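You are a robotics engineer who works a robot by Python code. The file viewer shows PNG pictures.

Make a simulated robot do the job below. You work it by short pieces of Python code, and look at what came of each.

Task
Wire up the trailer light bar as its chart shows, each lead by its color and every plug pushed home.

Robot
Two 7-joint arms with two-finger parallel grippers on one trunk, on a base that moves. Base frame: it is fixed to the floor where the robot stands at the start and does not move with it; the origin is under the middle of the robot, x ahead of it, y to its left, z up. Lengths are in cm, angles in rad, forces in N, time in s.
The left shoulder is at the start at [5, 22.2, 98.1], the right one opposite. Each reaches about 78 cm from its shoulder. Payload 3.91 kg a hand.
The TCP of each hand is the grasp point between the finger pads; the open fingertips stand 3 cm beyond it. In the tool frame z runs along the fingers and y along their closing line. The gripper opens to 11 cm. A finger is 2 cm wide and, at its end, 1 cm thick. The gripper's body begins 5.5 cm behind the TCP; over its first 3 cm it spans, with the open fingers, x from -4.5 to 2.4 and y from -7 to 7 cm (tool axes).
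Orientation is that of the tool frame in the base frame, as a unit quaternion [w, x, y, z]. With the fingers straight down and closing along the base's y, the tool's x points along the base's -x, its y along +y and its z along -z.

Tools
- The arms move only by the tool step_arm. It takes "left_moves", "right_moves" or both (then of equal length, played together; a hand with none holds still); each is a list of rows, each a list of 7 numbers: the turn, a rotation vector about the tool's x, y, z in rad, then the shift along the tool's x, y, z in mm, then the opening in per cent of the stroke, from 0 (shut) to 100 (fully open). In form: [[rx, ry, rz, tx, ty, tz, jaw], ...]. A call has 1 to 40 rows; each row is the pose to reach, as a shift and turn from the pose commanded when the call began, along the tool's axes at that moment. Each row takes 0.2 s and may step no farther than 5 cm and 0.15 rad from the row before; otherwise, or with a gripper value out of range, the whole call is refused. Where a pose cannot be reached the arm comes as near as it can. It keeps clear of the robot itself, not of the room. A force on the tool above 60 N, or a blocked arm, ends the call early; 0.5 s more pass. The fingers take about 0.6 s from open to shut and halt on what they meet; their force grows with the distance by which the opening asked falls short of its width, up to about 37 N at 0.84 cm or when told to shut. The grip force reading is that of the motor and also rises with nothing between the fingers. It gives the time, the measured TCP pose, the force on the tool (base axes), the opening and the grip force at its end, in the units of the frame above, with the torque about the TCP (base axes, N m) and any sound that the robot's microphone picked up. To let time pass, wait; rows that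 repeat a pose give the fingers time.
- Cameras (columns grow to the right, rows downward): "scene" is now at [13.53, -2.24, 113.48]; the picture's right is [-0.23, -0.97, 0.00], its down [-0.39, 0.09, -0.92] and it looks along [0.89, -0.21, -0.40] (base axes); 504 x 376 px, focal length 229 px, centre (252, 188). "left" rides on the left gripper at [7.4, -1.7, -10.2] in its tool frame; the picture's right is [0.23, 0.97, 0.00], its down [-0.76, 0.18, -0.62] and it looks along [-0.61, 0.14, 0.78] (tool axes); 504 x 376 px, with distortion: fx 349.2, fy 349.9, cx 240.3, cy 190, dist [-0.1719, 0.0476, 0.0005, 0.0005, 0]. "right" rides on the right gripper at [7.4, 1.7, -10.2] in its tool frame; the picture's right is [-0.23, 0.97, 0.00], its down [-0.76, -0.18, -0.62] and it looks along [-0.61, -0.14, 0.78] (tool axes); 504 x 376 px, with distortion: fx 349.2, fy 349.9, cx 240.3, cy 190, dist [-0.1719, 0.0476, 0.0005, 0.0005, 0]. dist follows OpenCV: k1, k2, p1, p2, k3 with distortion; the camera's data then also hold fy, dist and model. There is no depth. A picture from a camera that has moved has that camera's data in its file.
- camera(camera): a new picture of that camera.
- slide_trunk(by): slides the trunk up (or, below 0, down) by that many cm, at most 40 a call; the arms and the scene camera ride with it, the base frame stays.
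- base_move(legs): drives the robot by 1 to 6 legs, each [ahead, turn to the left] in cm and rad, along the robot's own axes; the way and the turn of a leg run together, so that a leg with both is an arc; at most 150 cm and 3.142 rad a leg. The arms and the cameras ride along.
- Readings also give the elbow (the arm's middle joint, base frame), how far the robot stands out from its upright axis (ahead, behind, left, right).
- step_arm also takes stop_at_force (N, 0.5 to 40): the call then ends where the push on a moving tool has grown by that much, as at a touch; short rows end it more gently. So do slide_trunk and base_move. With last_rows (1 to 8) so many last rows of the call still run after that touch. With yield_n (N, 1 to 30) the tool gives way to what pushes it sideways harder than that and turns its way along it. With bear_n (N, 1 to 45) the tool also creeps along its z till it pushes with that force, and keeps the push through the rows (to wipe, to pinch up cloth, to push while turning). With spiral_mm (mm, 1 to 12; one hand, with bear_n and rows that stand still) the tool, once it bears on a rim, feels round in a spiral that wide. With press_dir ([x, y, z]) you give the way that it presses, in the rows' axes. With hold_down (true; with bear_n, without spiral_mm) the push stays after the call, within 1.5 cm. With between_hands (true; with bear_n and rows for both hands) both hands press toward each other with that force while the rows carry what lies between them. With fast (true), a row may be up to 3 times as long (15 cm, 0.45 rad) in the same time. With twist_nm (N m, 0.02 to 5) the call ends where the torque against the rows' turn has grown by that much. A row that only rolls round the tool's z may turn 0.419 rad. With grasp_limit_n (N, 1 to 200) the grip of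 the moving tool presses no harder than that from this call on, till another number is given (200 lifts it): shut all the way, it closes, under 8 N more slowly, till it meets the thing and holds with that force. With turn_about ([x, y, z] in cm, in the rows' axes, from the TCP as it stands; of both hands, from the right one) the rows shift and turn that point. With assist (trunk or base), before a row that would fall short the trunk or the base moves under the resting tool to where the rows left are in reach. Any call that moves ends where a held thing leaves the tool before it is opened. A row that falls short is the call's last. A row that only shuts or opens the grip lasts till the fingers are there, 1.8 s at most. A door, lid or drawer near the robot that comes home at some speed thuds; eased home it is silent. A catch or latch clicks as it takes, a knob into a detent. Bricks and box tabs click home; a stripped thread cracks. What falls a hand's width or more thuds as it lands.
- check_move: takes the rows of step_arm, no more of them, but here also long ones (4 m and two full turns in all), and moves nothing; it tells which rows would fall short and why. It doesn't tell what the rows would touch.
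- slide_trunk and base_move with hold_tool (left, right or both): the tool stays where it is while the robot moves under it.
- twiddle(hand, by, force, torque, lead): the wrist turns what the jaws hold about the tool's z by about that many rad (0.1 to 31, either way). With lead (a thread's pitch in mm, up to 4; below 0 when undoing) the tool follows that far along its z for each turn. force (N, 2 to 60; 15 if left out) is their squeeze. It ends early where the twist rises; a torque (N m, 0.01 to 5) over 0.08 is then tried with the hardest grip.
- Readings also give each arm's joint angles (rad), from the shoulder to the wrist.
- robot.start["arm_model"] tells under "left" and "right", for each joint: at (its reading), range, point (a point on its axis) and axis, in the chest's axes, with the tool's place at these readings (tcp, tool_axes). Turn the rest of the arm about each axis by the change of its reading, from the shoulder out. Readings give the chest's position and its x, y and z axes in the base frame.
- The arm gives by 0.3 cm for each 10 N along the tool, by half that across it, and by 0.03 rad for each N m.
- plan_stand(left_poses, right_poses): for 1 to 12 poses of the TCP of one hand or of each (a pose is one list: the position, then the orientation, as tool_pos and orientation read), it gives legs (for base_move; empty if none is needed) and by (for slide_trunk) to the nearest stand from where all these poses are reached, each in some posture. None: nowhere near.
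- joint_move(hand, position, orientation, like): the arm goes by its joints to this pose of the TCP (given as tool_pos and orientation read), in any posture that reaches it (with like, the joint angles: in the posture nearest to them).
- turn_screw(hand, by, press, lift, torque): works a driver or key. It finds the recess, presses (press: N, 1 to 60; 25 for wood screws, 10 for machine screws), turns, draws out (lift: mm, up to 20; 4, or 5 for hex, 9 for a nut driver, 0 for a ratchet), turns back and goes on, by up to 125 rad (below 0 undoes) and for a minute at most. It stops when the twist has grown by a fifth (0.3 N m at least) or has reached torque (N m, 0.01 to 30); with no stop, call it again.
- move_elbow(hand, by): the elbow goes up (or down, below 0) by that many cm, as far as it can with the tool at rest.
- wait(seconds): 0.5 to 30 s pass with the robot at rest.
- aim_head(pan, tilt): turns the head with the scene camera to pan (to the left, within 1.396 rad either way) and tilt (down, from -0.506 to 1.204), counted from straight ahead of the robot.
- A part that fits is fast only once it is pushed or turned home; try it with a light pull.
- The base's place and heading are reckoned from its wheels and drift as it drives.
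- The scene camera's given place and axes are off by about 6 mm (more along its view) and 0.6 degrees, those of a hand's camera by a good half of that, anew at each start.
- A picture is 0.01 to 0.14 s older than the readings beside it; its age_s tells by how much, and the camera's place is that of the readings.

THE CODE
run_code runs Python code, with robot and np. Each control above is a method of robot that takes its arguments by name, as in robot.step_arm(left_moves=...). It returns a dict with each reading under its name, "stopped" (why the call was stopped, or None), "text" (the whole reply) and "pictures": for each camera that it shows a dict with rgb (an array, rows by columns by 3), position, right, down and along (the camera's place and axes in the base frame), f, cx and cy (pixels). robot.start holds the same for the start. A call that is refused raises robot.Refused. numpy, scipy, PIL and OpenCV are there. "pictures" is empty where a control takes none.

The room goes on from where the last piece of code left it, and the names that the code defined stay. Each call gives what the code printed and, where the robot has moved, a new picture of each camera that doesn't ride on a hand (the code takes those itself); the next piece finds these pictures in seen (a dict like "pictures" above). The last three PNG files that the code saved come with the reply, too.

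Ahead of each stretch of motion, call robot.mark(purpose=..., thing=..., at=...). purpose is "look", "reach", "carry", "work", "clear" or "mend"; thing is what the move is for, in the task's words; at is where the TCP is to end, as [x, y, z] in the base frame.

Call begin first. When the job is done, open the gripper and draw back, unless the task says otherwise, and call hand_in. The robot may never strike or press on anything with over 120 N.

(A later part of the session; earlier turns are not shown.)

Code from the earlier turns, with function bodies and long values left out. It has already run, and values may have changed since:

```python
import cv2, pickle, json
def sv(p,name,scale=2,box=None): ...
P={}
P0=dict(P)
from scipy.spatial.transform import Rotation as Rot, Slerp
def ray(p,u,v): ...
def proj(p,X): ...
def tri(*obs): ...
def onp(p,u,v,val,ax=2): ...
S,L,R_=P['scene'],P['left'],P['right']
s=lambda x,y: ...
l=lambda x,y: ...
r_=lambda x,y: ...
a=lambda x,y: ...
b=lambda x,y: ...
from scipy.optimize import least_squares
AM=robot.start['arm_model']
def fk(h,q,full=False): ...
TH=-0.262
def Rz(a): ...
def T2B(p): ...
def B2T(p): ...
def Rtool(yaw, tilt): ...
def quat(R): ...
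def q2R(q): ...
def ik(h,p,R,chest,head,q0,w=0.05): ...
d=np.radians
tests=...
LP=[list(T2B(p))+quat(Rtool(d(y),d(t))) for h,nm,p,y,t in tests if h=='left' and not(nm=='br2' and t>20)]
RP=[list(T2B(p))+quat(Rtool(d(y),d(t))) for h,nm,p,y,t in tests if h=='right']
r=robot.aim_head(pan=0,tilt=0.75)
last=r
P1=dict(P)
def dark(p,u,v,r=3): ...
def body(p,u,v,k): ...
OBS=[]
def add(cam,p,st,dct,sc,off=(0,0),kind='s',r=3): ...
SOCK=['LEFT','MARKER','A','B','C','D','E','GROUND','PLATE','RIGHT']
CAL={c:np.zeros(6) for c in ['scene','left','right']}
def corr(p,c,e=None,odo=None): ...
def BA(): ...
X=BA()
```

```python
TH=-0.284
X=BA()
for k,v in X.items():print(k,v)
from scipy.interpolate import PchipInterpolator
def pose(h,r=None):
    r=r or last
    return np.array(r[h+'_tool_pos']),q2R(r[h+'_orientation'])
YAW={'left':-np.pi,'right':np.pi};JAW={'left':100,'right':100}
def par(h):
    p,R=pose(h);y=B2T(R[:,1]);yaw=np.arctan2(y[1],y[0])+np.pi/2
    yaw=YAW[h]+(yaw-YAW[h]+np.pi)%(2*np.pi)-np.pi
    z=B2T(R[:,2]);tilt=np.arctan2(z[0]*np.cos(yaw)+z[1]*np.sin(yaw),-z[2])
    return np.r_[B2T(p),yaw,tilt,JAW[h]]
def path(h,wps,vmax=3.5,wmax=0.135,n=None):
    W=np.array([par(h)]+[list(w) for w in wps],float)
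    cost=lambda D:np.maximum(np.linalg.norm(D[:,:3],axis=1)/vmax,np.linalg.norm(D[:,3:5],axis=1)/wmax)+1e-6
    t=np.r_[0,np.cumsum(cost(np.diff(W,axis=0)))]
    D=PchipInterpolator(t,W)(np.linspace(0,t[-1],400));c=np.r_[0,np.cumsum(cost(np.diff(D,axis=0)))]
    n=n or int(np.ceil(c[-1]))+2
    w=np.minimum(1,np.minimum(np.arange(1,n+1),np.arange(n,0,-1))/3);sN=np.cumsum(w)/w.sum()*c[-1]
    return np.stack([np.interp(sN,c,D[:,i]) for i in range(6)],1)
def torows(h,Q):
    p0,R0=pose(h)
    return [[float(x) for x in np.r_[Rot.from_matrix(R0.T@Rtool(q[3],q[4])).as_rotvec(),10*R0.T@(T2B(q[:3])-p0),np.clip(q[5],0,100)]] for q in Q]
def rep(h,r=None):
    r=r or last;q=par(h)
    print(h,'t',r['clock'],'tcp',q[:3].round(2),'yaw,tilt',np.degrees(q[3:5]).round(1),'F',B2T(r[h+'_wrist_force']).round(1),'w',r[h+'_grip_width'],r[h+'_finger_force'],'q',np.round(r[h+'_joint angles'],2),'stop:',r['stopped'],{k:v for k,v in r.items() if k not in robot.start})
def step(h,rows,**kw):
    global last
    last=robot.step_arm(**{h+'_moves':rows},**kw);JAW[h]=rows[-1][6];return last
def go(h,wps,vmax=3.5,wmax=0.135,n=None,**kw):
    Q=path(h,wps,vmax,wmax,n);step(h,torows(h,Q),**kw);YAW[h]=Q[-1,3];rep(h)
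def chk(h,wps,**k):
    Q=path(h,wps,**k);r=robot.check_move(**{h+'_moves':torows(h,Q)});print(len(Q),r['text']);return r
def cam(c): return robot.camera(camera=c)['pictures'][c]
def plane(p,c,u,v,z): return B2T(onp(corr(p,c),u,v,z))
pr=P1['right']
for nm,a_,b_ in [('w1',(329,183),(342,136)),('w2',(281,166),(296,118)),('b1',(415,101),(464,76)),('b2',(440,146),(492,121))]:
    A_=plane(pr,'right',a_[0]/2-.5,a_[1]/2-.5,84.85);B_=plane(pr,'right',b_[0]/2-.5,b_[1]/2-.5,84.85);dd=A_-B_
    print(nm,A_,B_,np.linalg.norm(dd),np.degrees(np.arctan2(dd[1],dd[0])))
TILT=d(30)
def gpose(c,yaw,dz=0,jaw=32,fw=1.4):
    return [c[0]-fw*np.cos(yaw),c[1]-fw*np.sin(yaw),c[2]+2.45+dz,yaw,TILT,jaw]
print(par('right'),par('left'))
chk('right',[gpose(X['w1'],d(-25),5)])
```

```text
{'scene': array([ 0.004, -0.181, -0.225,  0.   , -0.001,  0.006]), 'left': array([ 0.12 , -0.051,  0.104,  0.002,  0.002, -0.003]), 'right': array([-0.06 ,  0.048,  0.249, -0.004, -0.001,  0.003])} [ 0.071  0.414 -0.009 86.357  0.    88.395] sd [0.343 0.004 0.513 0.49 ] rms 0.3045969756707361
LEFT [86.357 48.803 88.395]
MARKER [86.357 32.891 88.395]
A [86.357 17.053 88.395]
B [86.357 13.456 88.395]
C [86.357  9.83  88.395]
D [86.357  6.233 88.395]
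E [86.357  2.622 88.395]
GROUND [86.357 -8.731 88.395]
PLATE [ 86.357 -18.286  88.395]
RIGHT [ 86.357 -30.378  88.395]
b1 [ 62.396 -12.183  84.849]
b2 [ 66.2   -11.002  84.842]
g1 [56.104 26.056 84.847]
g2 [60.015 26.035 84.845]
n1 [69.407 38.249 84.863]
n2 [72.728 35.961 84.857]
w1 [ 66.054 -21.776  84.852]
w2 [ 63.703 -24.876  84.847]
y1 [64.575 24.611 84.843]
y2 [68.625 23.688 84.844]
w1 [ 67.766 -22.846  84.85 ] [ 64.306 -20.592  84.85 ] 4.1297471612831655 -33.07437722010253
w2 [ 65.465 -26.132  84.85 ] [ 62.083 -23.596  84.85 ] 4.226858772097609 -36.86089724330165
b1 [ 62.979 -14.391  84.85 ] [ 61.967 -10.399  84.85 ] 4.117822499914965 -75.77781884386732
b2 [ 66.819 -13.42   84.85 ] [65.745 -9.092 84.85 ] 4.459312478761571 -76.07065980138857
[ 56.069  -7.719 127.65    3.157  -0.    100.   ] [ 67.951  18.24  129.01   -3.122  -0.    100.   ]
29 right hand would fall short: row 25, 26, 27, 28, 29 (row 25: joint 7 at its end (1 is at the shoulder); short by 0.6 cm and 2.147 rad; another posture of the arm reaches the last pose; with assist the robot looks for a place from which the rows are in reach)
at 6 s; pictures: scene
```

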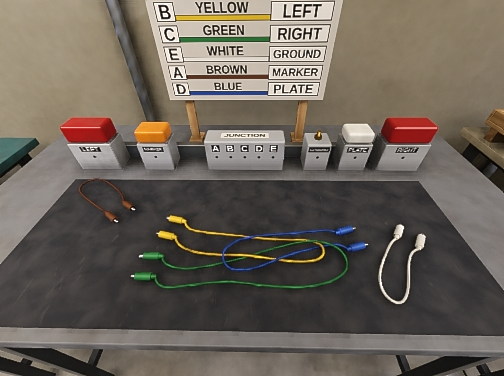

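```python
def torows(h,Q):
    p0,R0=pose(h);rows=[];pv=np.zeros(3)
    for q in Q:
        rv=Rot.from_matrix(R0.T@Rtool(q[3],q[4])).as_rotvec();a_=np.linalg.norm(rv)
        if a_>1:
            alt=rv*(a_-2*np.pi)/a_
            if np.linalg.norm(alt-pv)<np.linalg.norm(rv-pv): rv=alt
        pv=rv;rows.append([float(x) for x in np.r_[rv,10*R0.T@(T2B(q[:3])-p0),np.clip(q[5],0,100)]])
    return rows
w=[gpose(X['w1'],d(-33),4.5)]
r=chk('right',w)
if 'short' not in r['text']:
    robot.mark(purpose='reach',thing='white lead, first plug',at=[float(x) for x in T2B(gpose(X['w1'],d(-33))[:3])])
    go('right',w)
    print(last['text'],last['pictures'].keys())
    pa=cam('right');sv(pa,'r.png',2.5)
```

```text
30 every row is in reach
right t 12.3 tcp [ 64.94 -21.02  91.77] yaw,tilt [-33.1  29.8] F [ 0.  -0.5  0.7] w 3.53 0.0 q [ 2.03  1.1  -2.16  2.34 -2.06  1.43  1.87] stop: None {"right joints allow a turn about the tool's z of": [1.222, -4.887]}
clock: 12.3
left_tool_pos: [70.34, -1.56, 129.02]
left_orientation: [0.001, 0.132, 0.991, 0.001]
left_wrist_force: [0.5, 1.2, -0.2]
left_wrist_torque: [-0.01, -0.04, -0.02]
left_grip_width: 10.99
left_finger_force: 0.1
left_joint angles: [2.553, 0.161, -2.063, 0.859, -0.656, 2.011, -2.48]
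left_elbow: [54.02, 17.67, 133.91]
right_tool_pos: [56.45, -38.37, 91.77]
right_orientation: [0.106, 0.878, -0.404, 0.234]
right_wrist_force: [-0.1, -0.5, 0.7]
right_wrist_torque: [0.05, 0.01, 0.0]
right_grip_width: 3.53
right_finger_force: 0.0
right_joint angles: [2.026, 1.103, -2.162, 2.34, -2.065, 1.433, 1.874]
right_elbow: [31.5, -52.02, 115.75]
right joints allow a turn about the tool's z of: [1.222, -4.887]
trunk travel left (down, up): [-34.3, 13.9]
robot x, y, heading: [26.34, -0.79, -0.266]
stands out: [47.8, 29.3, 32.7, 54.7]
chest position: [26.08, -0.58, 110.14]
chest axes: [[0.9645, -0.2641, 0.0001], [0.2641, 0.9645, 0.0], [-0.0001, 0.0, 1.0]]
head pan, tilt: [0.0, 0.749] dict_keys([])
at 12 s; pictures: scene, r.png
```

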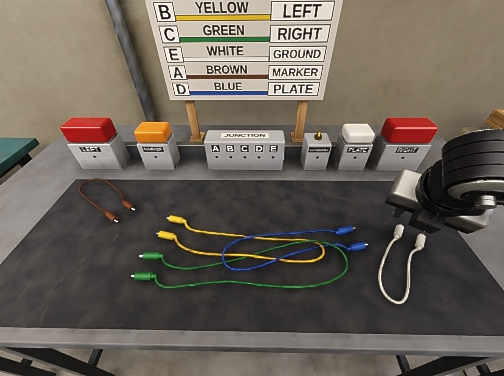

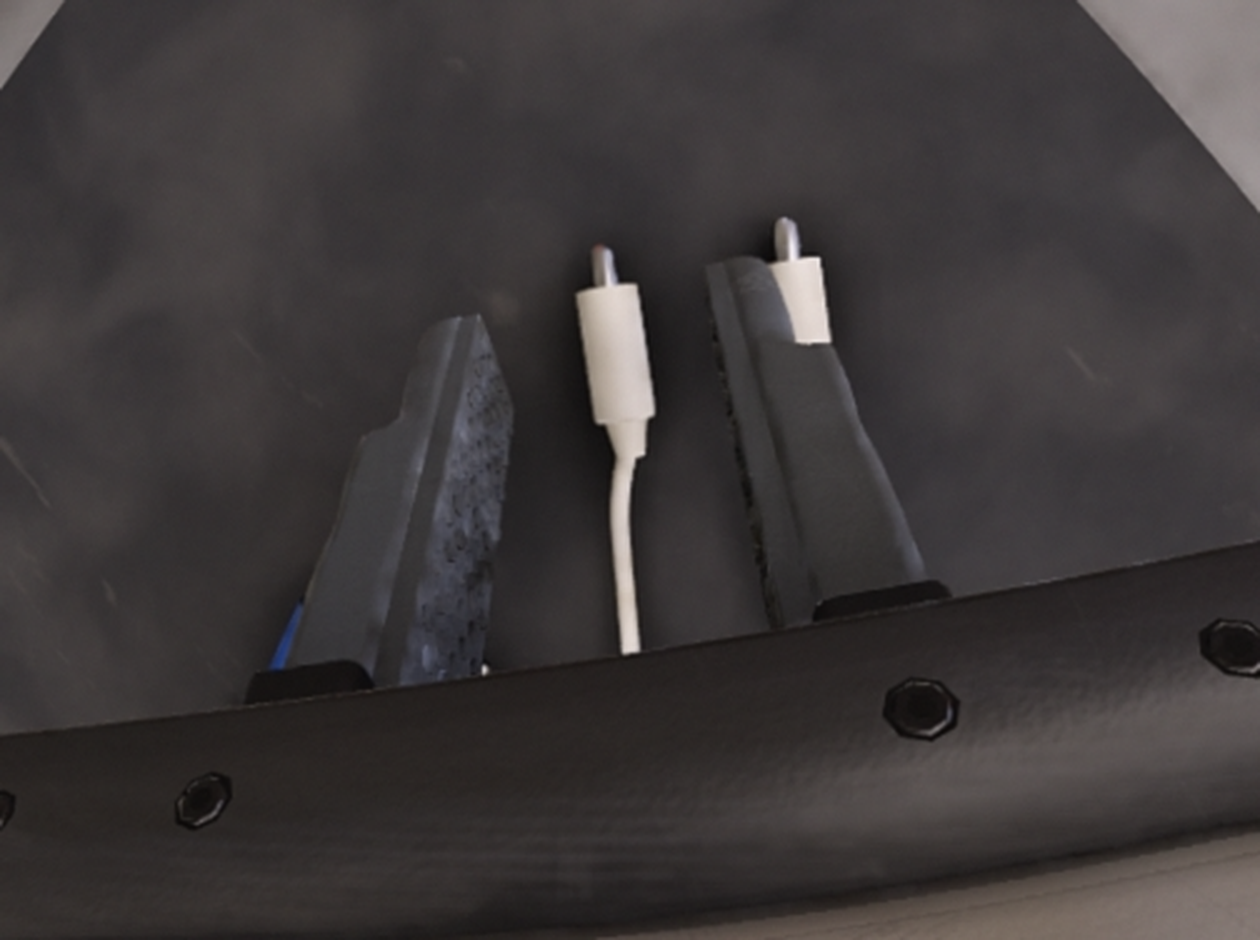

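```python
def px(x,y,sc=2.5): return x/sc-.5,y/sc-.5
ZP=84.85
cs=[plane(pa,'right',*px(*q),ZP) for q in [(576,293),(637,283),(655,414),(595,424),(601,244),(628,458)]]
print(np.array(cs));fr=(cs[0]+cs[1])/2;bk=(cs[2]+cs[3])/2;dd=fr-bk
print((fr+bk)/2,np.linalg.norm(dd),np.degrees(np.arctan2(dd[1],dd[0])),np.linalg.norm(cs[0]-cs[1]),np.linalg.norm(cs[4]-fr))
p_,R__=pose('right')
for pp in (pa,corr(pa,'right')):
    print((proj(pp,[p_+R__@np.array([x,y*3.53/2,3]) for x in (1,-1) for y in (-1,1)])+.5)*2.5)
p_,R__=pose('right',robot.start)
for pp in (P0['right'],corr(P0['right'],'right')):
    print((proj(pp,[p_+R__@np.array([x,y*5.5,3]) for x in (1,-1) for y in (-1,1)])+.5)*2)
sv(pa,'r.png',6,(150,70,350,220))
```

```text
[[ 67.653 -21.591  84.85 ]
 [ 66.872 -22.674  84.85 ]
 [ 64.59  -20.988  84.85 ]
 [ 65.346 -19.888  84.85 ]
 [ 68.01  -22.708  84.85 ]
 [ 64.308 -19.887  84.85 ]]
[ 66.115 -21.285  84.85 ] 2.8518256643474804 -36.449666382280064 1.3347554112084685 0.94378950485734
[[488.072 314.951]
 [698.009 270.727]
 [521.566 411.758]
 [716.961 373.87 ]]
[[489.933 305.75 ]
 [703.615 259.905]
 [524.176 404.447]
 [722.789 365.21 ]]
[[232.917 294.558]
 [741.337 189.701]
 [268.374 364.835]
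 [742.897 274.367]]
[[231.866 288.761]
 [748.88  180.174]
 [268.202 360.223]
 [750.169 266.613]]
at 12 s; pictures: r.png
```

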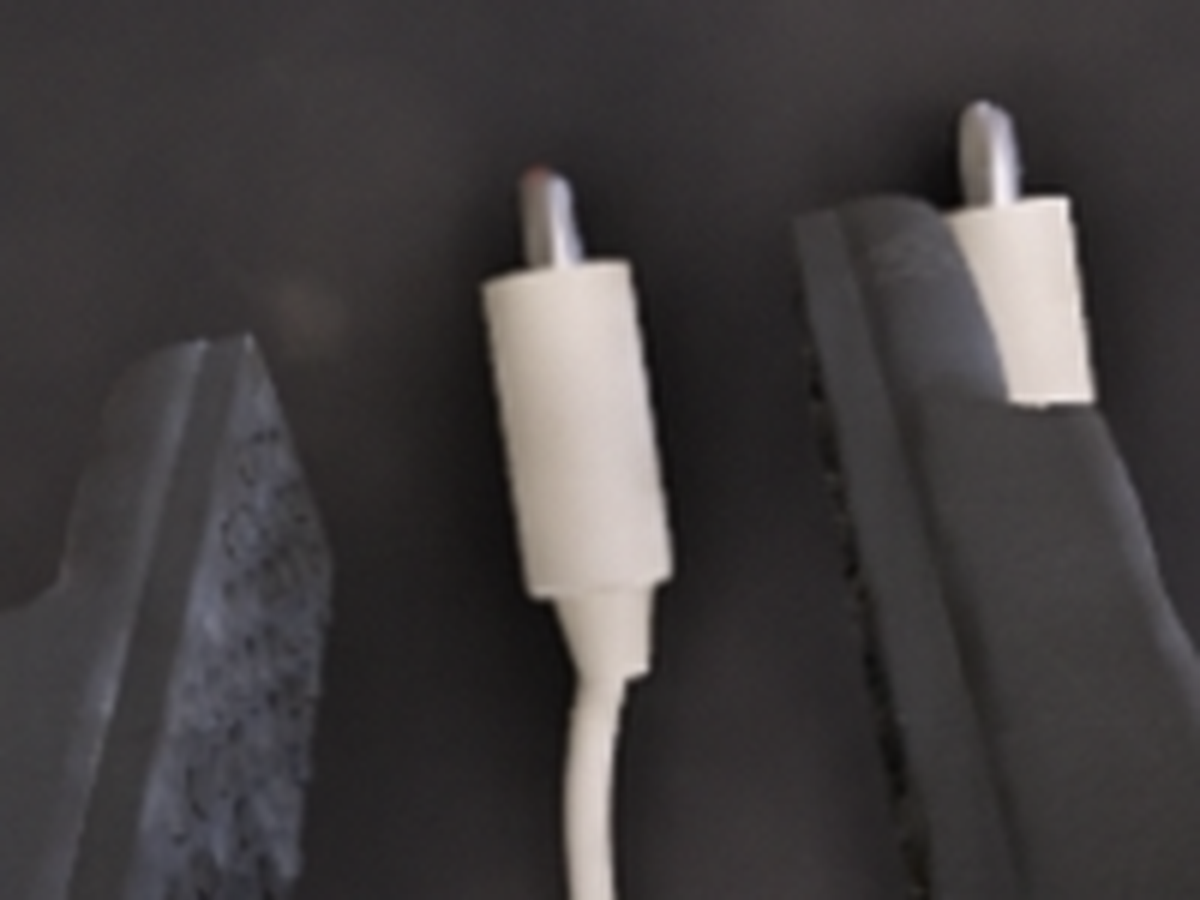

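```python
OBS.append(('right',pa,1,'w1',*px(615.8,353.5),0.5))
X=BA();print(X['w1'],X['GROUND'])
ZP=X['w1'][2]
def plug4(p,h,pts,z=None,sc=2.5):
    cs=[plane(p,h,*px(*q,sc),z or ZP) for q in pts]
    fr=(cs[0]+cs[1])/2;bk=(cs[2]+cs[3])/2;dd=fr-bk
    print('centre',(fr+bk)/2,'len',np.linalg.norm(dd).round(2),'yaw',np.degrees(np.arctan2(dd[1],dd[0])).round(1),'dia',np.linalg.norm(cs[0]-cs[1]).round(2))
    return (fr+bk)/2,np.arctan2(dd[1],dd[0])
c,yw=plug4(pa,'right',[(576,293),(637,283),(655,414),(595,424)])
g=np.array(gpose(c,yw,0.55,jaw=26,fw=1.35))
Q=path('right',[g],n=9)
Q=np.vstack([Q]+[g-[0,0,0.1*i,0,0,0] for i in range(1,16)])
step('right',torows('right',Q),stop_at_force=3);rep('right')
pb=cam('right');sv(pb,'r.png',2.5)
```

```text
{'scene': array([-0.102, -0.271, -0.225,  0.001, -0.002,  0.006]), 'left': array([ 0.166, -0.053,  0.068,  0.002,  0.003, -0.003]), 'right': array([ 0.084,  0.008,  0.232, -0.005,  0.   ,  0.003])} [ 0.26   0.347 -0.009 86.188  0.    88.701] sd [0.225 0.004 0.443 0.5  ] rms 0.31047216915722076
[ 66.002 -21.463  85.157] [86.187 -8.502 88.701]
centre [ 66.    -21.449  85.157] len 2.8 yaw -36.5 dia 1.31
right t 16.8 tcp [ 64.92 -20.64  87.3 ] yaw,tilt [-36.1  30.1] F [-0.1  0.4  1.1] w 2.89 0.0 q [ 1.84  1.05 -2.14  2.31 -2.2   1.43  2.  ] stop: stopped in row 20 (right hand): the force on the tool changed by as much as was asked; the commanded pose now lies on the row's line, as far along as the tool got {"right joints allow a turn about the tool's z of": [1.047, -5.061], 'stopped in row 20 (right hand)': "the force on the tool changed by as much as was asked; the commanded pose now lies on the row's line, as far along as the tool got"}
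at 17 s; pictures: scene, r.png
```

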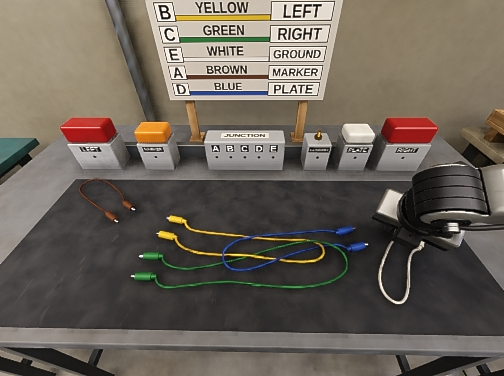

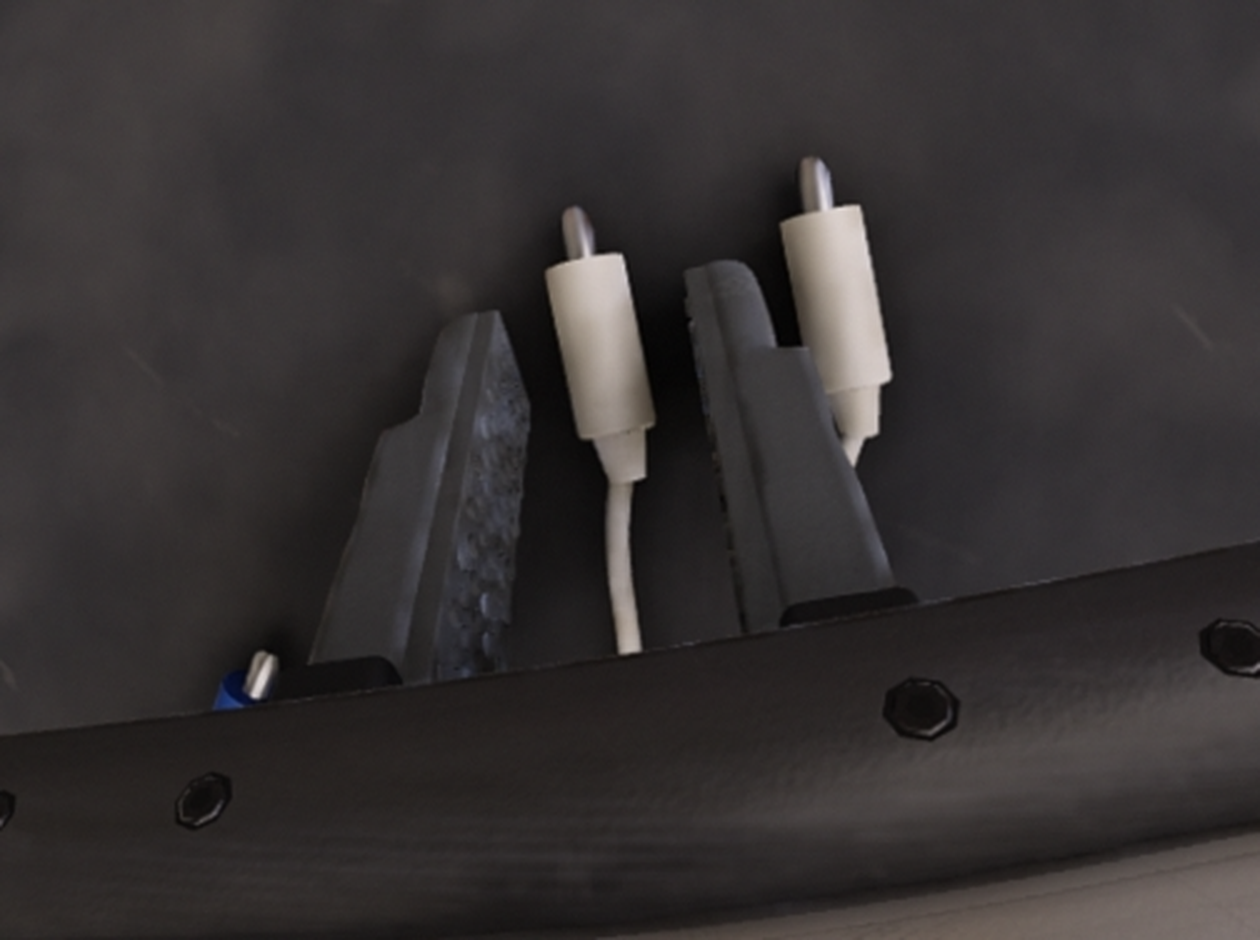

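```python
c,yw=plug4(pb,'right',[(545,268),(624,253),(655,424),(580,439)],84.85)
def mark(purpose,thing,q): robot.mark(purpose=purpose,thing=thing,at=[round(float(x),1) for x in T2B(q[:3])])
def grip(h,dz=0):
    q=par(h);q[2]+=dz;q[5]=0
    step(h,torows(h,[q]));rep(h)
grip('right',0.06)
pc=cam('right');sv(pc,'r0.png',2.5)
zg=par('right')[2]
if 0.9<last['right_grip_width']<1.6:
    q=par('right');tg=[80.8,-8.5,zg+3.55,0,TILT,0]
    mark('carry','white plug to GROUND',[83.4,-8.5,zg+3.55])
    go('right',[[q[0]+1.2,q[1]+0.4,zg+2.6,q[3]+.04,TILT,0],[77.5,-9.5,zg+3.7,-.03,TILT,0],tg],vmax=2.2)
    pd_=cam('right');sv(pd_,'r.png',2.5)
    ps=cam('scene');sv(ps,'s.png',5,(240,110,460,310))
```

```text
centre [ 65.947 -21.482  84.85 ] len 2.89 yaw -36.7 dia 1.34
right t 17.6 tcp [ 64.87 -20.56  87.46] yaw,tilt [-36.   30.1] F [ 0.9 -0.   0.6] w 1.14 37.0 q [ 1.84  1.05 -2.14  2.31 -2.19  1.44  2.  ] stop: None {"right joints allow a turn about the tool's z of": [1.047, -5.061]}
right t 20.8 tcp [80.87 -8.54 90.99] yaw,tilt [-0.6 30.3] F [ 0.5  0.7 -0.4] w 1.14 36.8 q [ 1.81  0.64 -1.99  1.71 -1.93  1.05  1.25] stop: None {"right joints allow a turn about the tool's z of": [1.92, -4.363]}
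at 21 s; pictures: scene, r0.png, r.png, s.png
```

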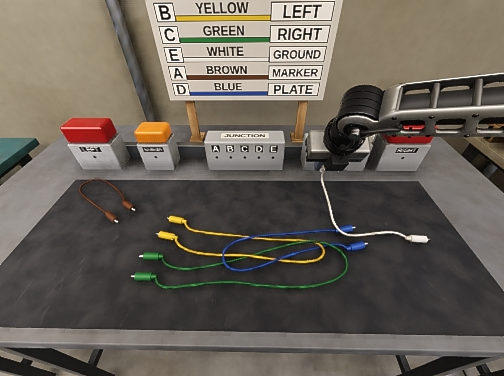

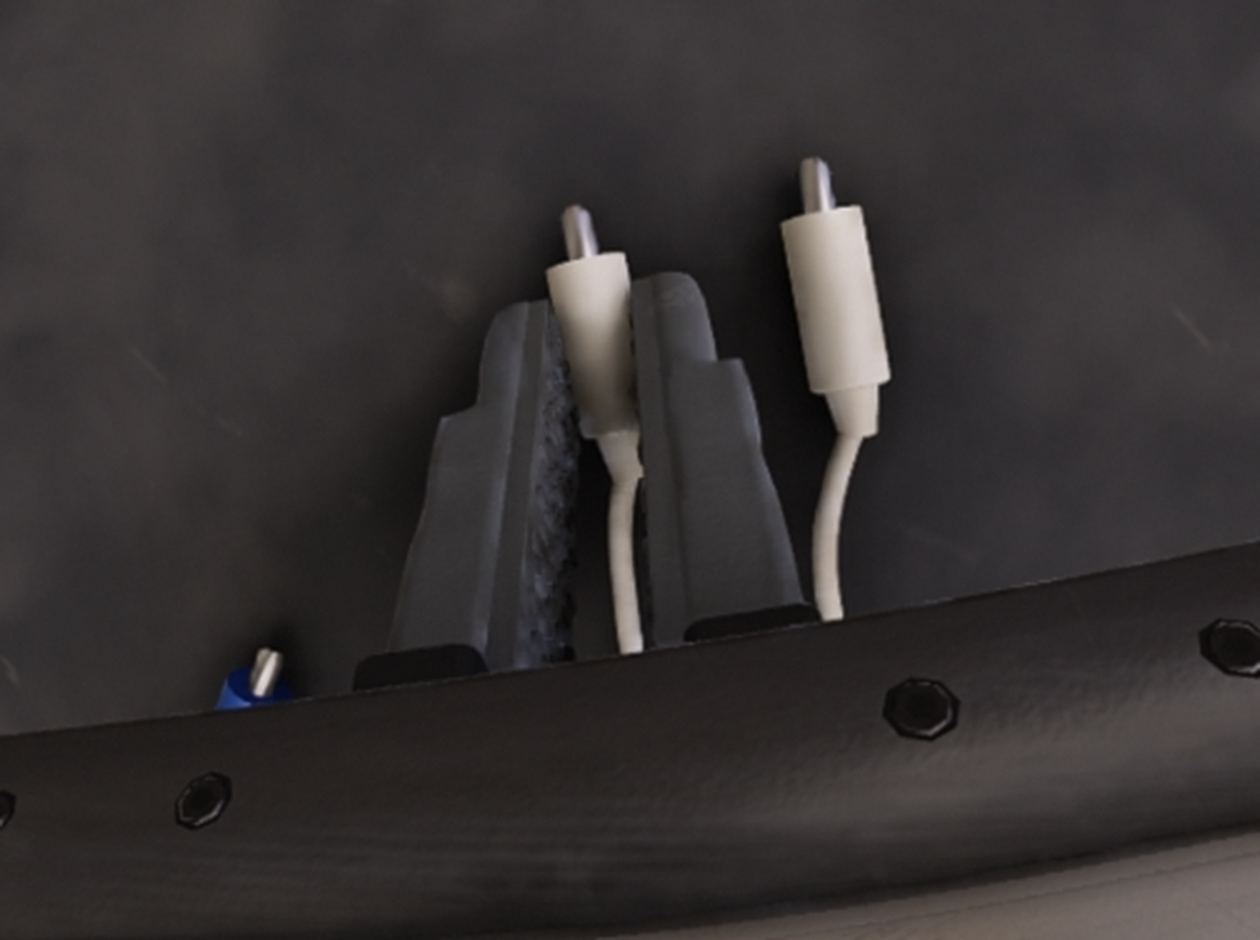

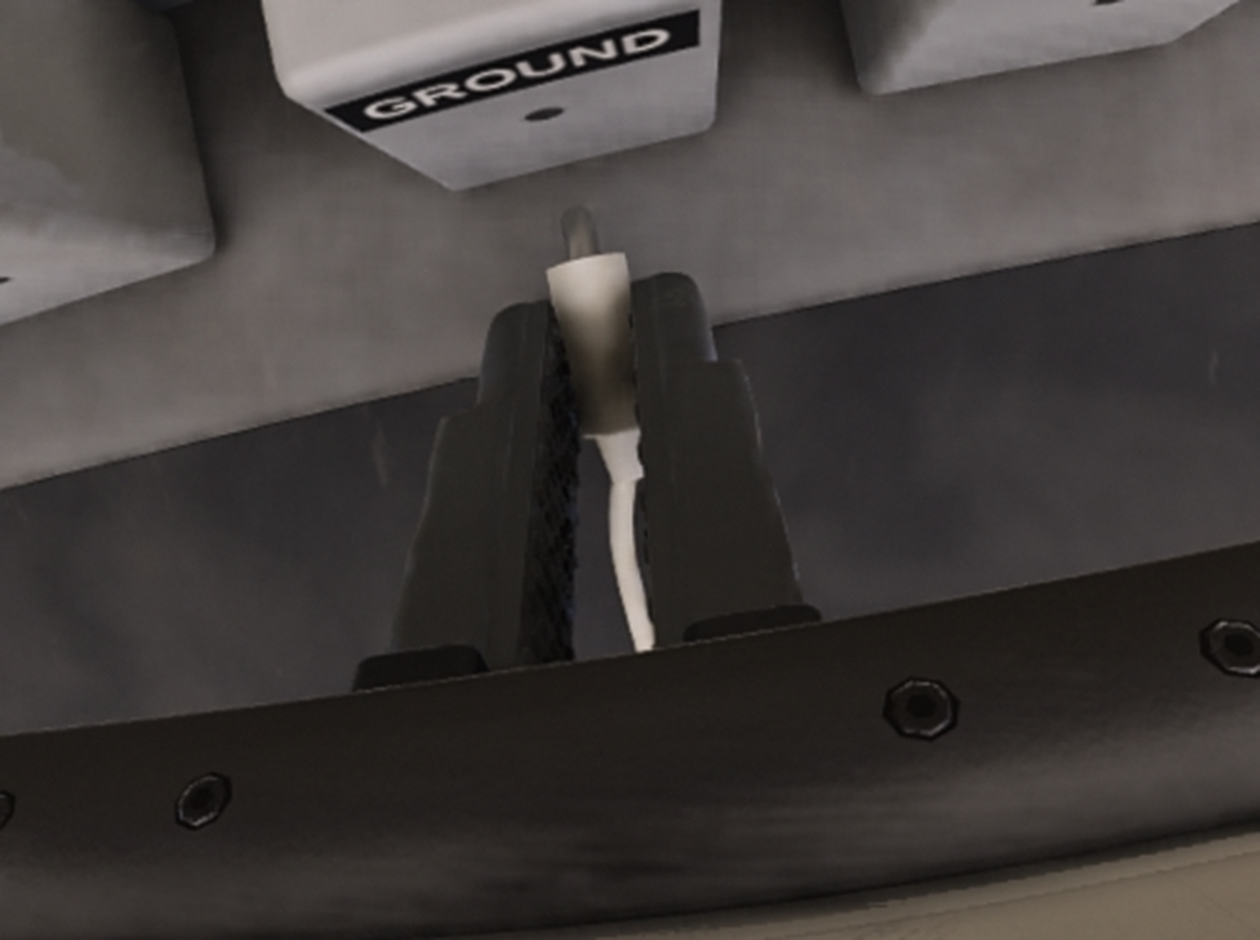

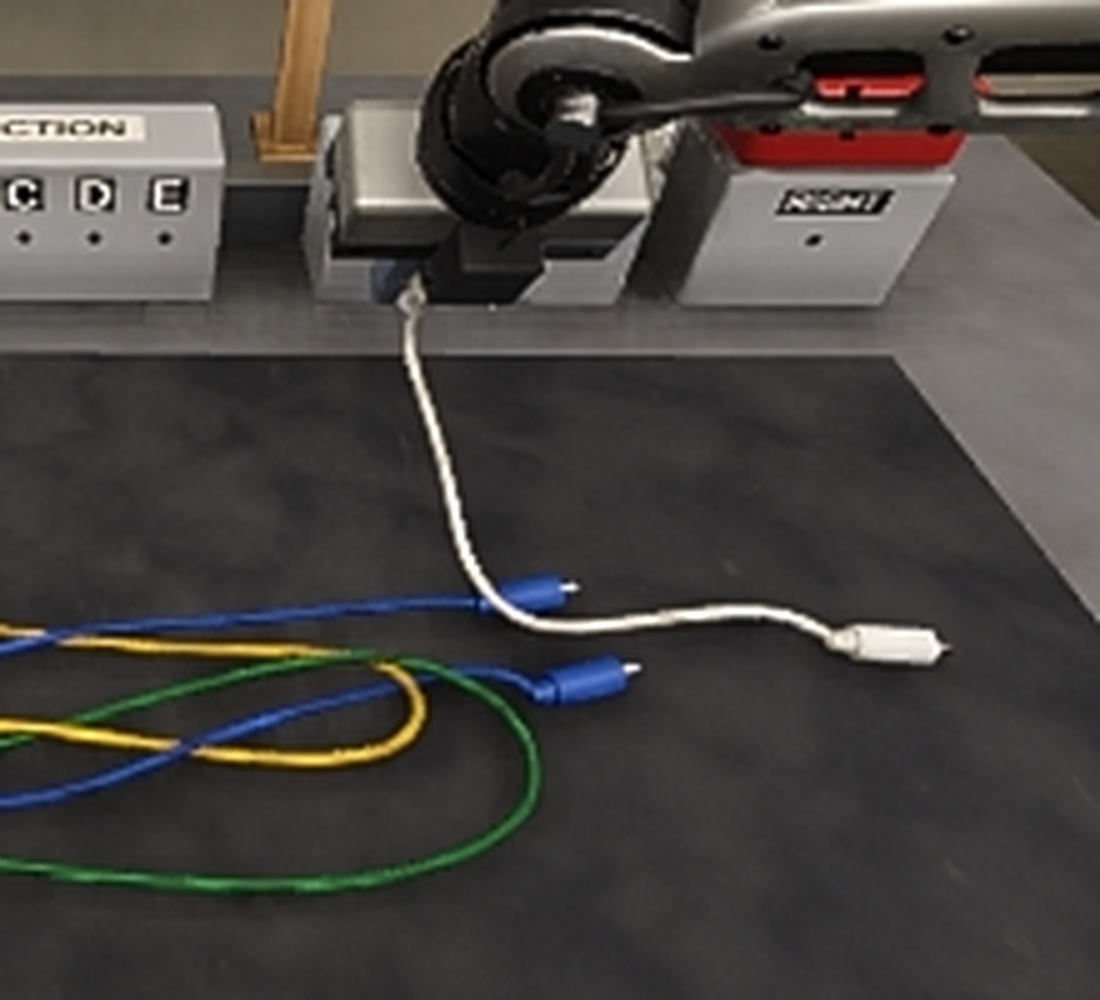

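```python
def BA(verbose=True):
    names=sorted({o[3] for o in OBS}-set(SOCK))
    pics={}
    for o in OBS: pics.setdefault(id(o[1]),[]).append(o)
    x0=np.r_[np.zeros(21),86.2,0,88.4,[X[n][1] for n in SOCK],np.concatenate([X[n] for n in names]),np.zeros(6*len(pics))]
    def un(x):
        Y={n:np.array([x[21]+x[22]*x[24+i],x[24+i],x[23]]) for i,n in enumerate(SOCK)}
        Y.update({n:x[34+3*i:37+3*i] for i,n in enumerate(names)});return Y
    def f(x):
        Y=un(x);E=dict(scene=x[:6],left=x[6:12],right=x[12:18]);res=[];pe=x[34+3*len(names):].reshape(-1,6)
        for k,os_ in enumerate(pics.values()):
            c,p,st=os_[0][:3];q=corr(p,c,E[c]+pe[k],x[18:21] if st==0 else None)
            uv=proj(q,[T2B(Y[o[3]]) for o in os_]).reshape(-1,2)
            res.append(((uv-[o[4:6] for o in os_])/np.array([o[6] for o in os_])[:,None]).ravel())
        res+= [x[:6]/[.4,.4,.6,.007,.007,.007],x[6:12]/[.22,.22,.35,.004,.004,.004],x[12:18]/[.22,.22,.35,.004,.004,.004],x[18:21]/[.5,.5,.01],(pe/[.05,.05,.05,.001,.001,.001]).ravel()]
        zs=np.array([Y[n][2] for n in names if len(n)==2]);res.append((zs-zs.mean())/0.05);res.append([(zs.mean()-84.88)/0.08])
        return np.concatenate(res)
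    s=least_squares(f,x0,loss='soft_l1');x=s.x
    sd=np.sqrt(np.diag(np.linalg.inv(s.jac.T@s.jac)))
    CAL.update(scene=x[:6],left=x[6:12],right=x[12:18]);print(CAL,x[18:24],'sd',sd[21:25],'rms',np.sqrt((s.fun**2).mean()))
    return un(x)
uv=dark(pd_,*px(544,114),r=10);print((np.array(uv)+.5)*2.5)
OBS.append(('right',pb,1,'w1',*px(601,346),0.5))
OBS.append(('right',pb,1,'w2',*px(835.5,301),0.5))
OBS.append(('right',pd_,1,'GROUND',*px(543.5,114),0.4))
X=BA();print(X['GROUND'],X['w1']);ZP=84.88
for z in (84.0,84.2):
    print([plane(pd_,'right',*px(*q),z) for q in [(0,325),(205,262),(458,190),(706,129),(878,95),(1165,45)]])
print('mat edge',[plane(pd_,'right',*px(*q),84.2) for q in [(0,490),(476,377),(716,326),(1259,222)]])
print('label',[B2T(onp(corr(pd_,'right'),*px(*q),90)) for q in [(362,133),(699,45)]])
print('hole',[plane(pd_,'right',*px(543.5,114),z) for z in (88.2,88.4,88.6)])
def held(p,h,x,y,zoff): 
    return plane(p,h,*px(x,y),par(h)[2]-zoff)
zo=zg-ZP
print('pin tip',held(pd_,'right',575,206,zo),'front',held(pd_,'right',586,260.5,zo),'back',held(pd_,'right',615,429,zo))
sv(pd_,'r.png',8,(170,20,300,130))
```

```text
[544.111 114.488]
{'scene': array([-0.102, -0.165, -0.133,  0.   , -0.002,  0.006]), 'left': array([ 0.182, -0.071,  0.184,  0.002,  0.003, -0.003]), 'right': array([ 0.052, -0.073,  0.336, -0.005,  0.   ,  0.004])} [ 0.171  0.377 -0.009 86.294  0.001 88.424] sd [0.111 0.003 0.131 0.27 ] rms 0.32291862715893094
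[86.288 -8.569 88.424] [ 66.031 -21.517  84.898]
[array([86.399,  6.851, 84.   ]), array([86.359,  0.533, 84.   ]), array([86.384, -5.86 , 84.   ]), array([ 86.409, -11.386,  84.   ]), array([ 86.368, -15.077,  84.   ]), array([ 86.334, -21.416,  84.   ])]
[array([86.354,  6.669, 84.2  ]), array([86.315,  0.418, 84.2  ]), array([86.339, -5.908, 84.2  ]), array([ 86.364, -11.376,  84.2  ]), array([ 86.323, -15.028,  84.2  ]), array([ 86.289, -21.3  ,  84.2  ])]
mat edge [array([82.273,  8.018, 84.2  ]), array([82.283, -5.405, 84.2  ]), array([ 82.273, -10.752,  84.2  ]), array([ 82.276, -22.739,  84.2  ])]
label [array([86.276, -6.002, 90.   ]), array([ 86.282, -11.233,  90.   ])]
hole [array([86.338, -8.578, 88.2  ]), array([86.281, -8.603, 88.4  ]), array([86.224, -8.628, 88.6  ])]
pin tip [84.664 -8.799 88.41 ] front [83.745 -8.79  88.41 ] back [80.901 -8.682 88.41 ]
at 21 s; pictures: r.png
```

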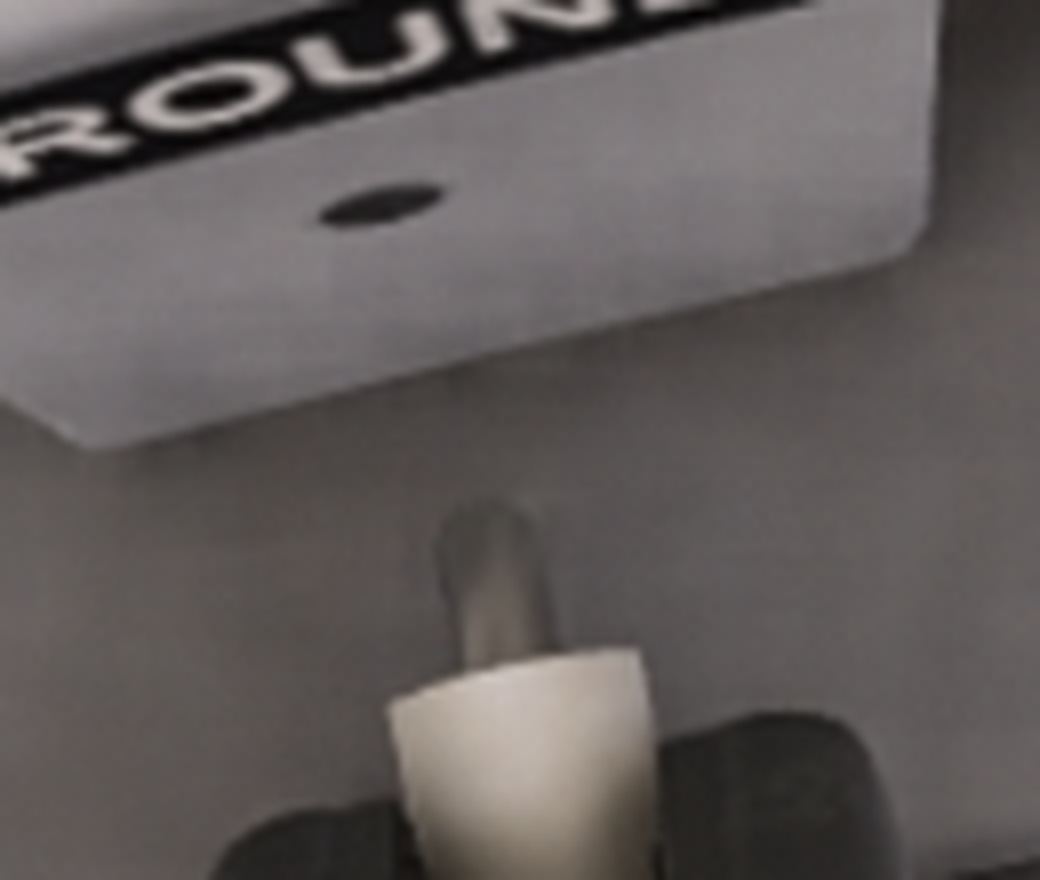

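```python
q=par('right');a0=q+[1.2,0.11,-0.08,d(1.5),0,0];a0[4]=TILT
mark('work','white plug into GROUND',a0+[1.4,0,0,0,0,0])
Q=[q+(a0-q)*t for t in (.2,.5,.8,1)]+[a0+[.15*i,0,0,0,0,0] for i in range(1,12)]
step('right',torows('right',Q),stop_at_force=8);rep('right')
pe=cam('right');sv(pe,'r.png',5,(140,10,340,190))
```

```text
right t 24.2 tcp [82.94 -8.5  90.83] yaw,tilt [ 1.  29.7] F [-1.1 -0.8  0.2] w 1.14 37.1 q [ 1.79  0.6  -1.97  1.6  -1.88  1.03  1.14] stop: stopped in row 13 (right hand): the force on the tool changed by as much as was asked; the commanded pose now lies on the row's line, as far along as the tool got {"right joints allow a turn about the tool's z of": [1.92, -4.189], 'stopped in row 13 (right hand)': "the force on the tool changed by as much as was asked; the commanded pose now lies on the row's line, as far along as the tool got"}
at 24 s; pictures: scene, r.png
```

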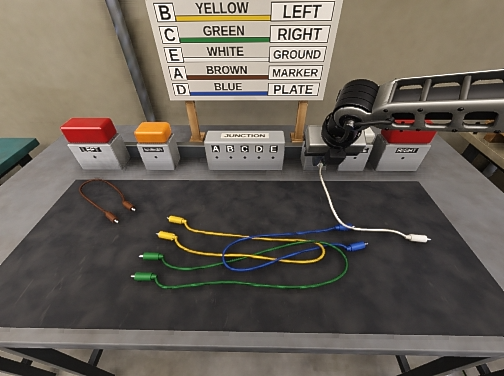

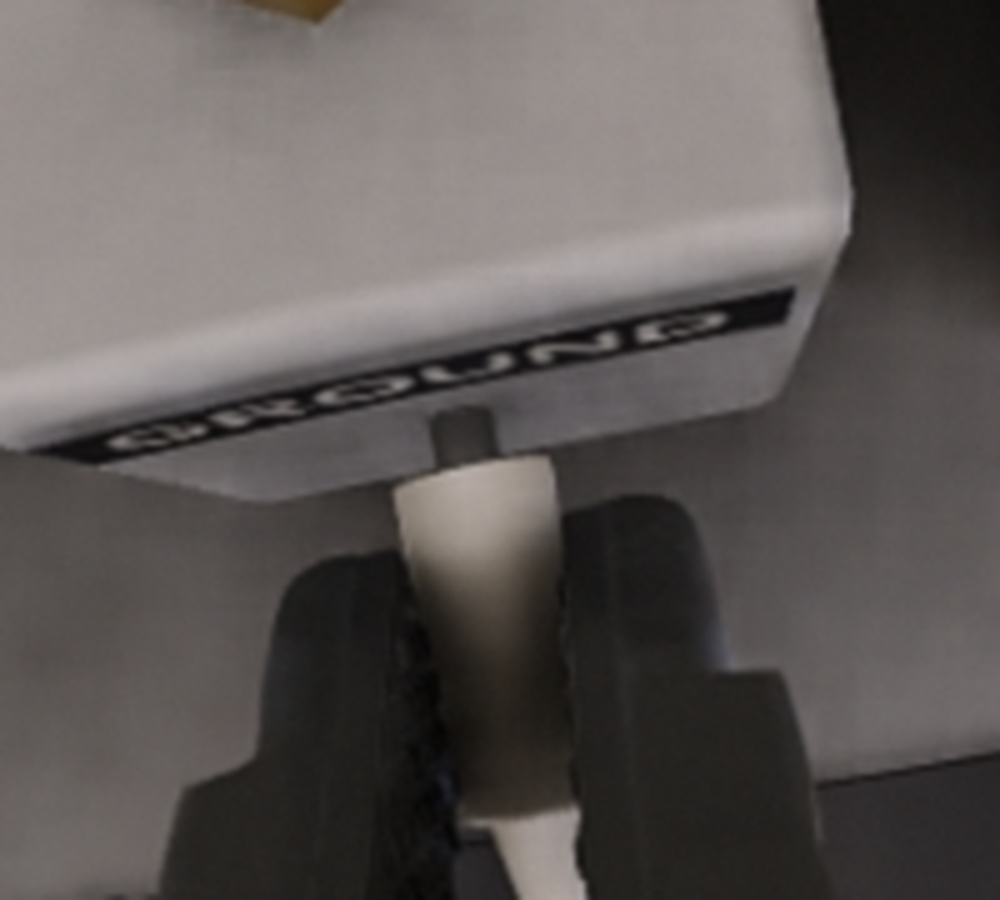

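```python
q=par('right')
Q=[q+[.12*i,0,0,0,0,0] for i in range(1,12)]
step('right',torows('right',Q),stop_at_force=24);rep('right');print(last['right_wrist_torque'])
pf=cam('right');sv(pf,'r.png',5,(140,10,340,190))
```

```text
right t 26.6 tcp [83.5  -8.54 90.96] yaw,tilt [ 1.2 29. ] F [-17.9  -2.8   1.6] w 1.14 36.9 q [ 1.78  0.59 -1.96  1.56 -1.85  1.03  1.1 ] stop: None {"right joints allow a turn about the tool's z of": [1.92, -4.014], 'heard': 'snap'}
[0.02, 0.31, -0.12]
at 27 s; pictures: scene, r.png
```

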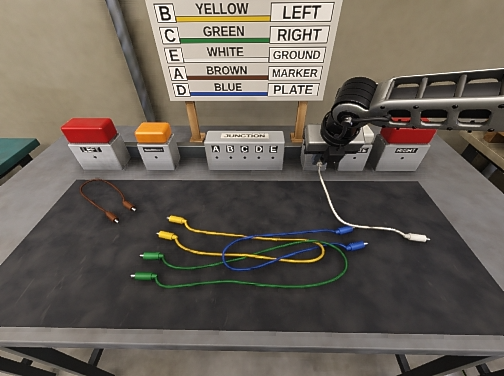

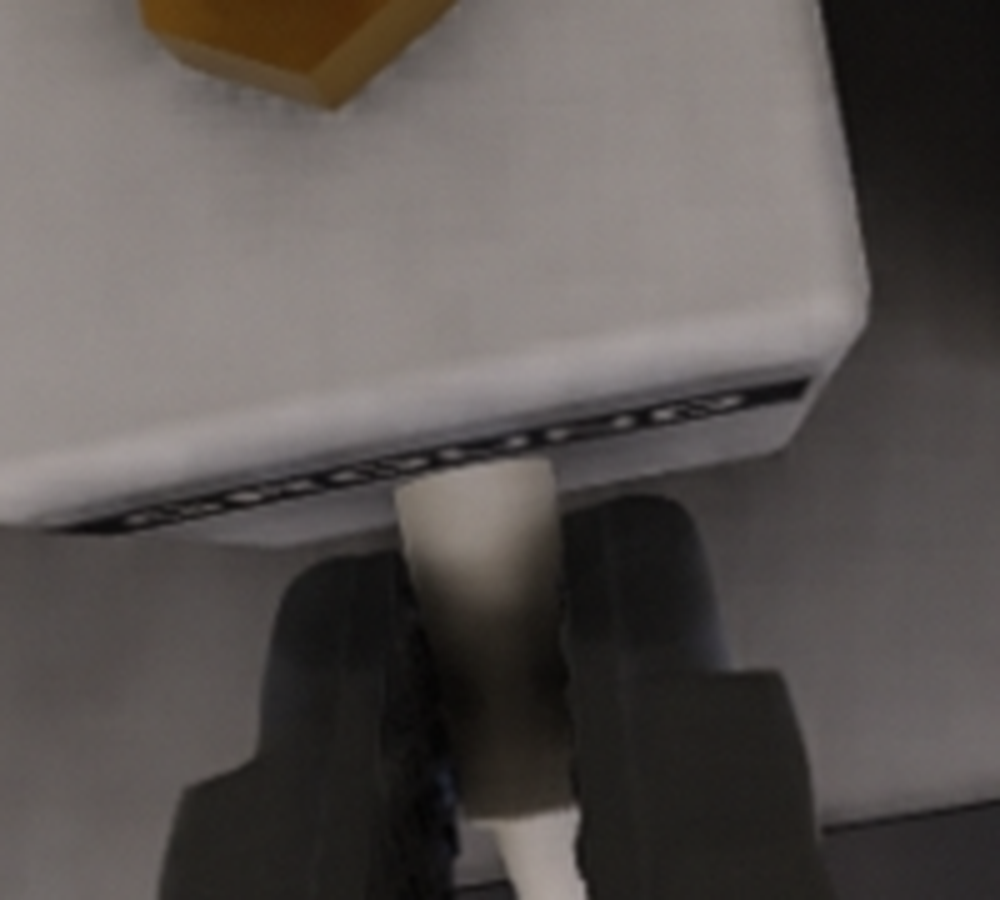

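```python
def tug(h,back):
    q=par(h);Q=[q-[back*t,0,0,0,0,0] for t in (.45,.8,1,1,1)]
    step(h,torows(h,Q));rep(h)
tug('right',0.97)
pg=cam('right');sv(pg,'r.png',5,(140,10,340,190))
ps=cam('scene');sv(ps,'s.png',8,(320,200,450,280))
```

```text
right t 27.7 tcp [83.36 -8.54 90.85] yaw,tilt [ 1.3 30.1] F [ 2.1 -0.5 -1.3] w 1.14 37.6 q [ 1.78  0.6  -1.96  1.59 -1.89  1.02  1.13] stop: None {'left_mean force': [0.15, 0.01, 0.19], 'right_mean force': [2.14, -1.52, -0.72], "right joints allow a turn about the tool's z of": [1.92, -4.189]}
at 28 s; pictures: scene, r.png, s.png
```

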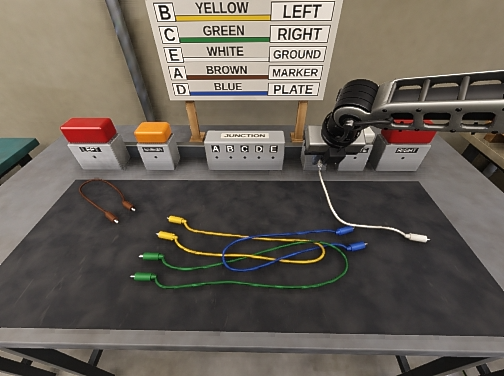

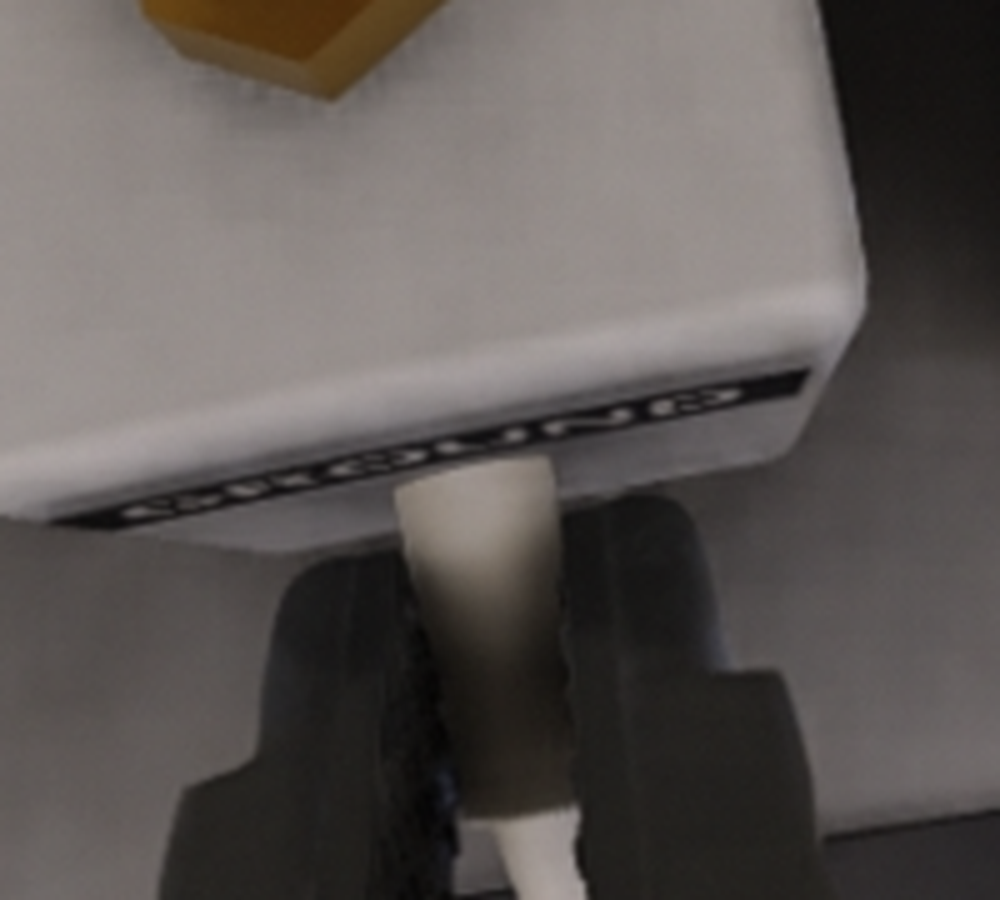

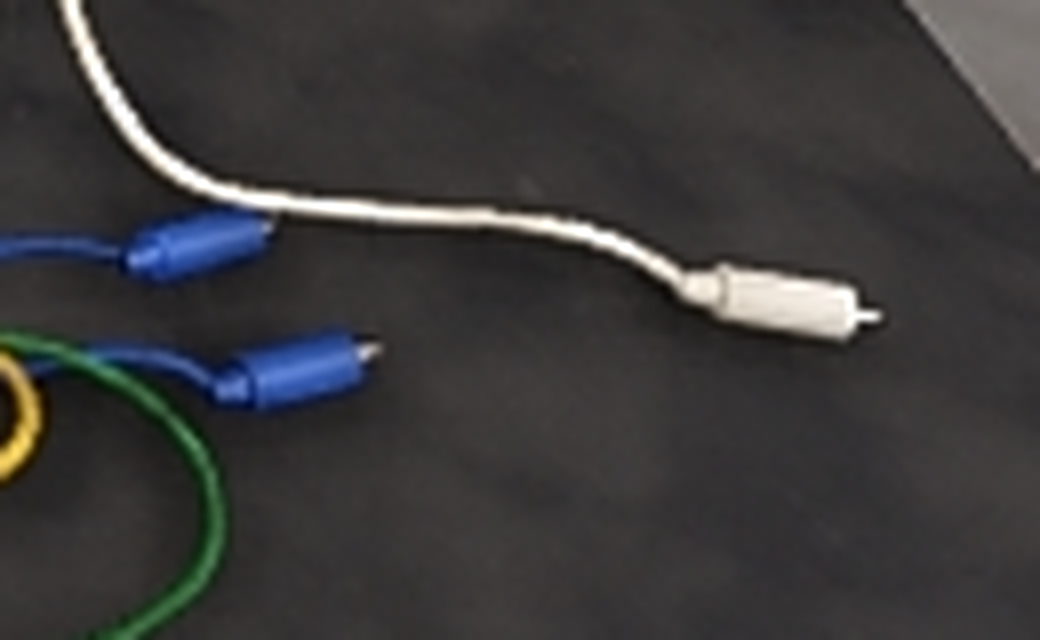

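```python
def splug(p,tip,rear,sc,off=(0,0),c='scene'):
    A_=plane(p,c,off[0]+tip[0]/sc-.5,off[1]+tip[1]/sc-.5,ZP);B_=plane(p,c,off[0]+rear[0]/sc-.5,off[1]+rear[1]/sc-.5,ZP);dd=A_-B_
    yw=np.arctan2(dd[1],dd[0]);ce=(A_+B_)/2-0.08*dd/np.linalg.norm(dd);print(ce,np.linalg.norm(dd).round(2),np.degrees(yw).round(1));return ce,yw
c,yw=splug(ps,(882,318),(682,288),8,(320,200))
ZG=87.42
def gpose(c,yaw,dz=0,jaw=26,fw=1.4):
    return np.array([c[0]-fw*np.cos(yaw),c[1]-fw*np.sin(yaw),ZG+dz,yaw,TILT,jaw])
def release(h,thing,jaw=21):
    q=par(h);mark('clear',thing,q+[-2,0,3.5,0,0,0]);q[5]=jaw
    step(h,torows(h,[q]))
def away(h,jaw=21):
    q=par(h);q[5]=jaw;return q+[-1.6,0,3.2,0,0,0]
w=[away('right'),gpose(c,yw,3)]
r=chk('right',w+[gpose(c,yw,0)])
if 'short' not in r['text']:
    release('right','white plug in GROUND')
    mark('reach','white lead, second plug',gpose(c,yw))
    go('right',[away('right'),gpose(c,yw,3)])
    pa=cam('right');sv(pa,'r.png',2.5)
```

```text
[ 64.614 -24.466  84.88 ] 4.49 -100.6
18 every row is in reach
right t 32.2 tcp [ 64.89 -23.07  90.38] yaw,tilt [-100.6   30. ] F [-0.7 -0.3 -0.4] w 2.95 0.0 q [ 1.85  0.87 -2.04  1.95 -1.67  1.77  2.81] stop: None {"right joints allow a turn about the tool's z of": [0.175, -5.76]}
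at 32 s; pictures: scene, r.png
```

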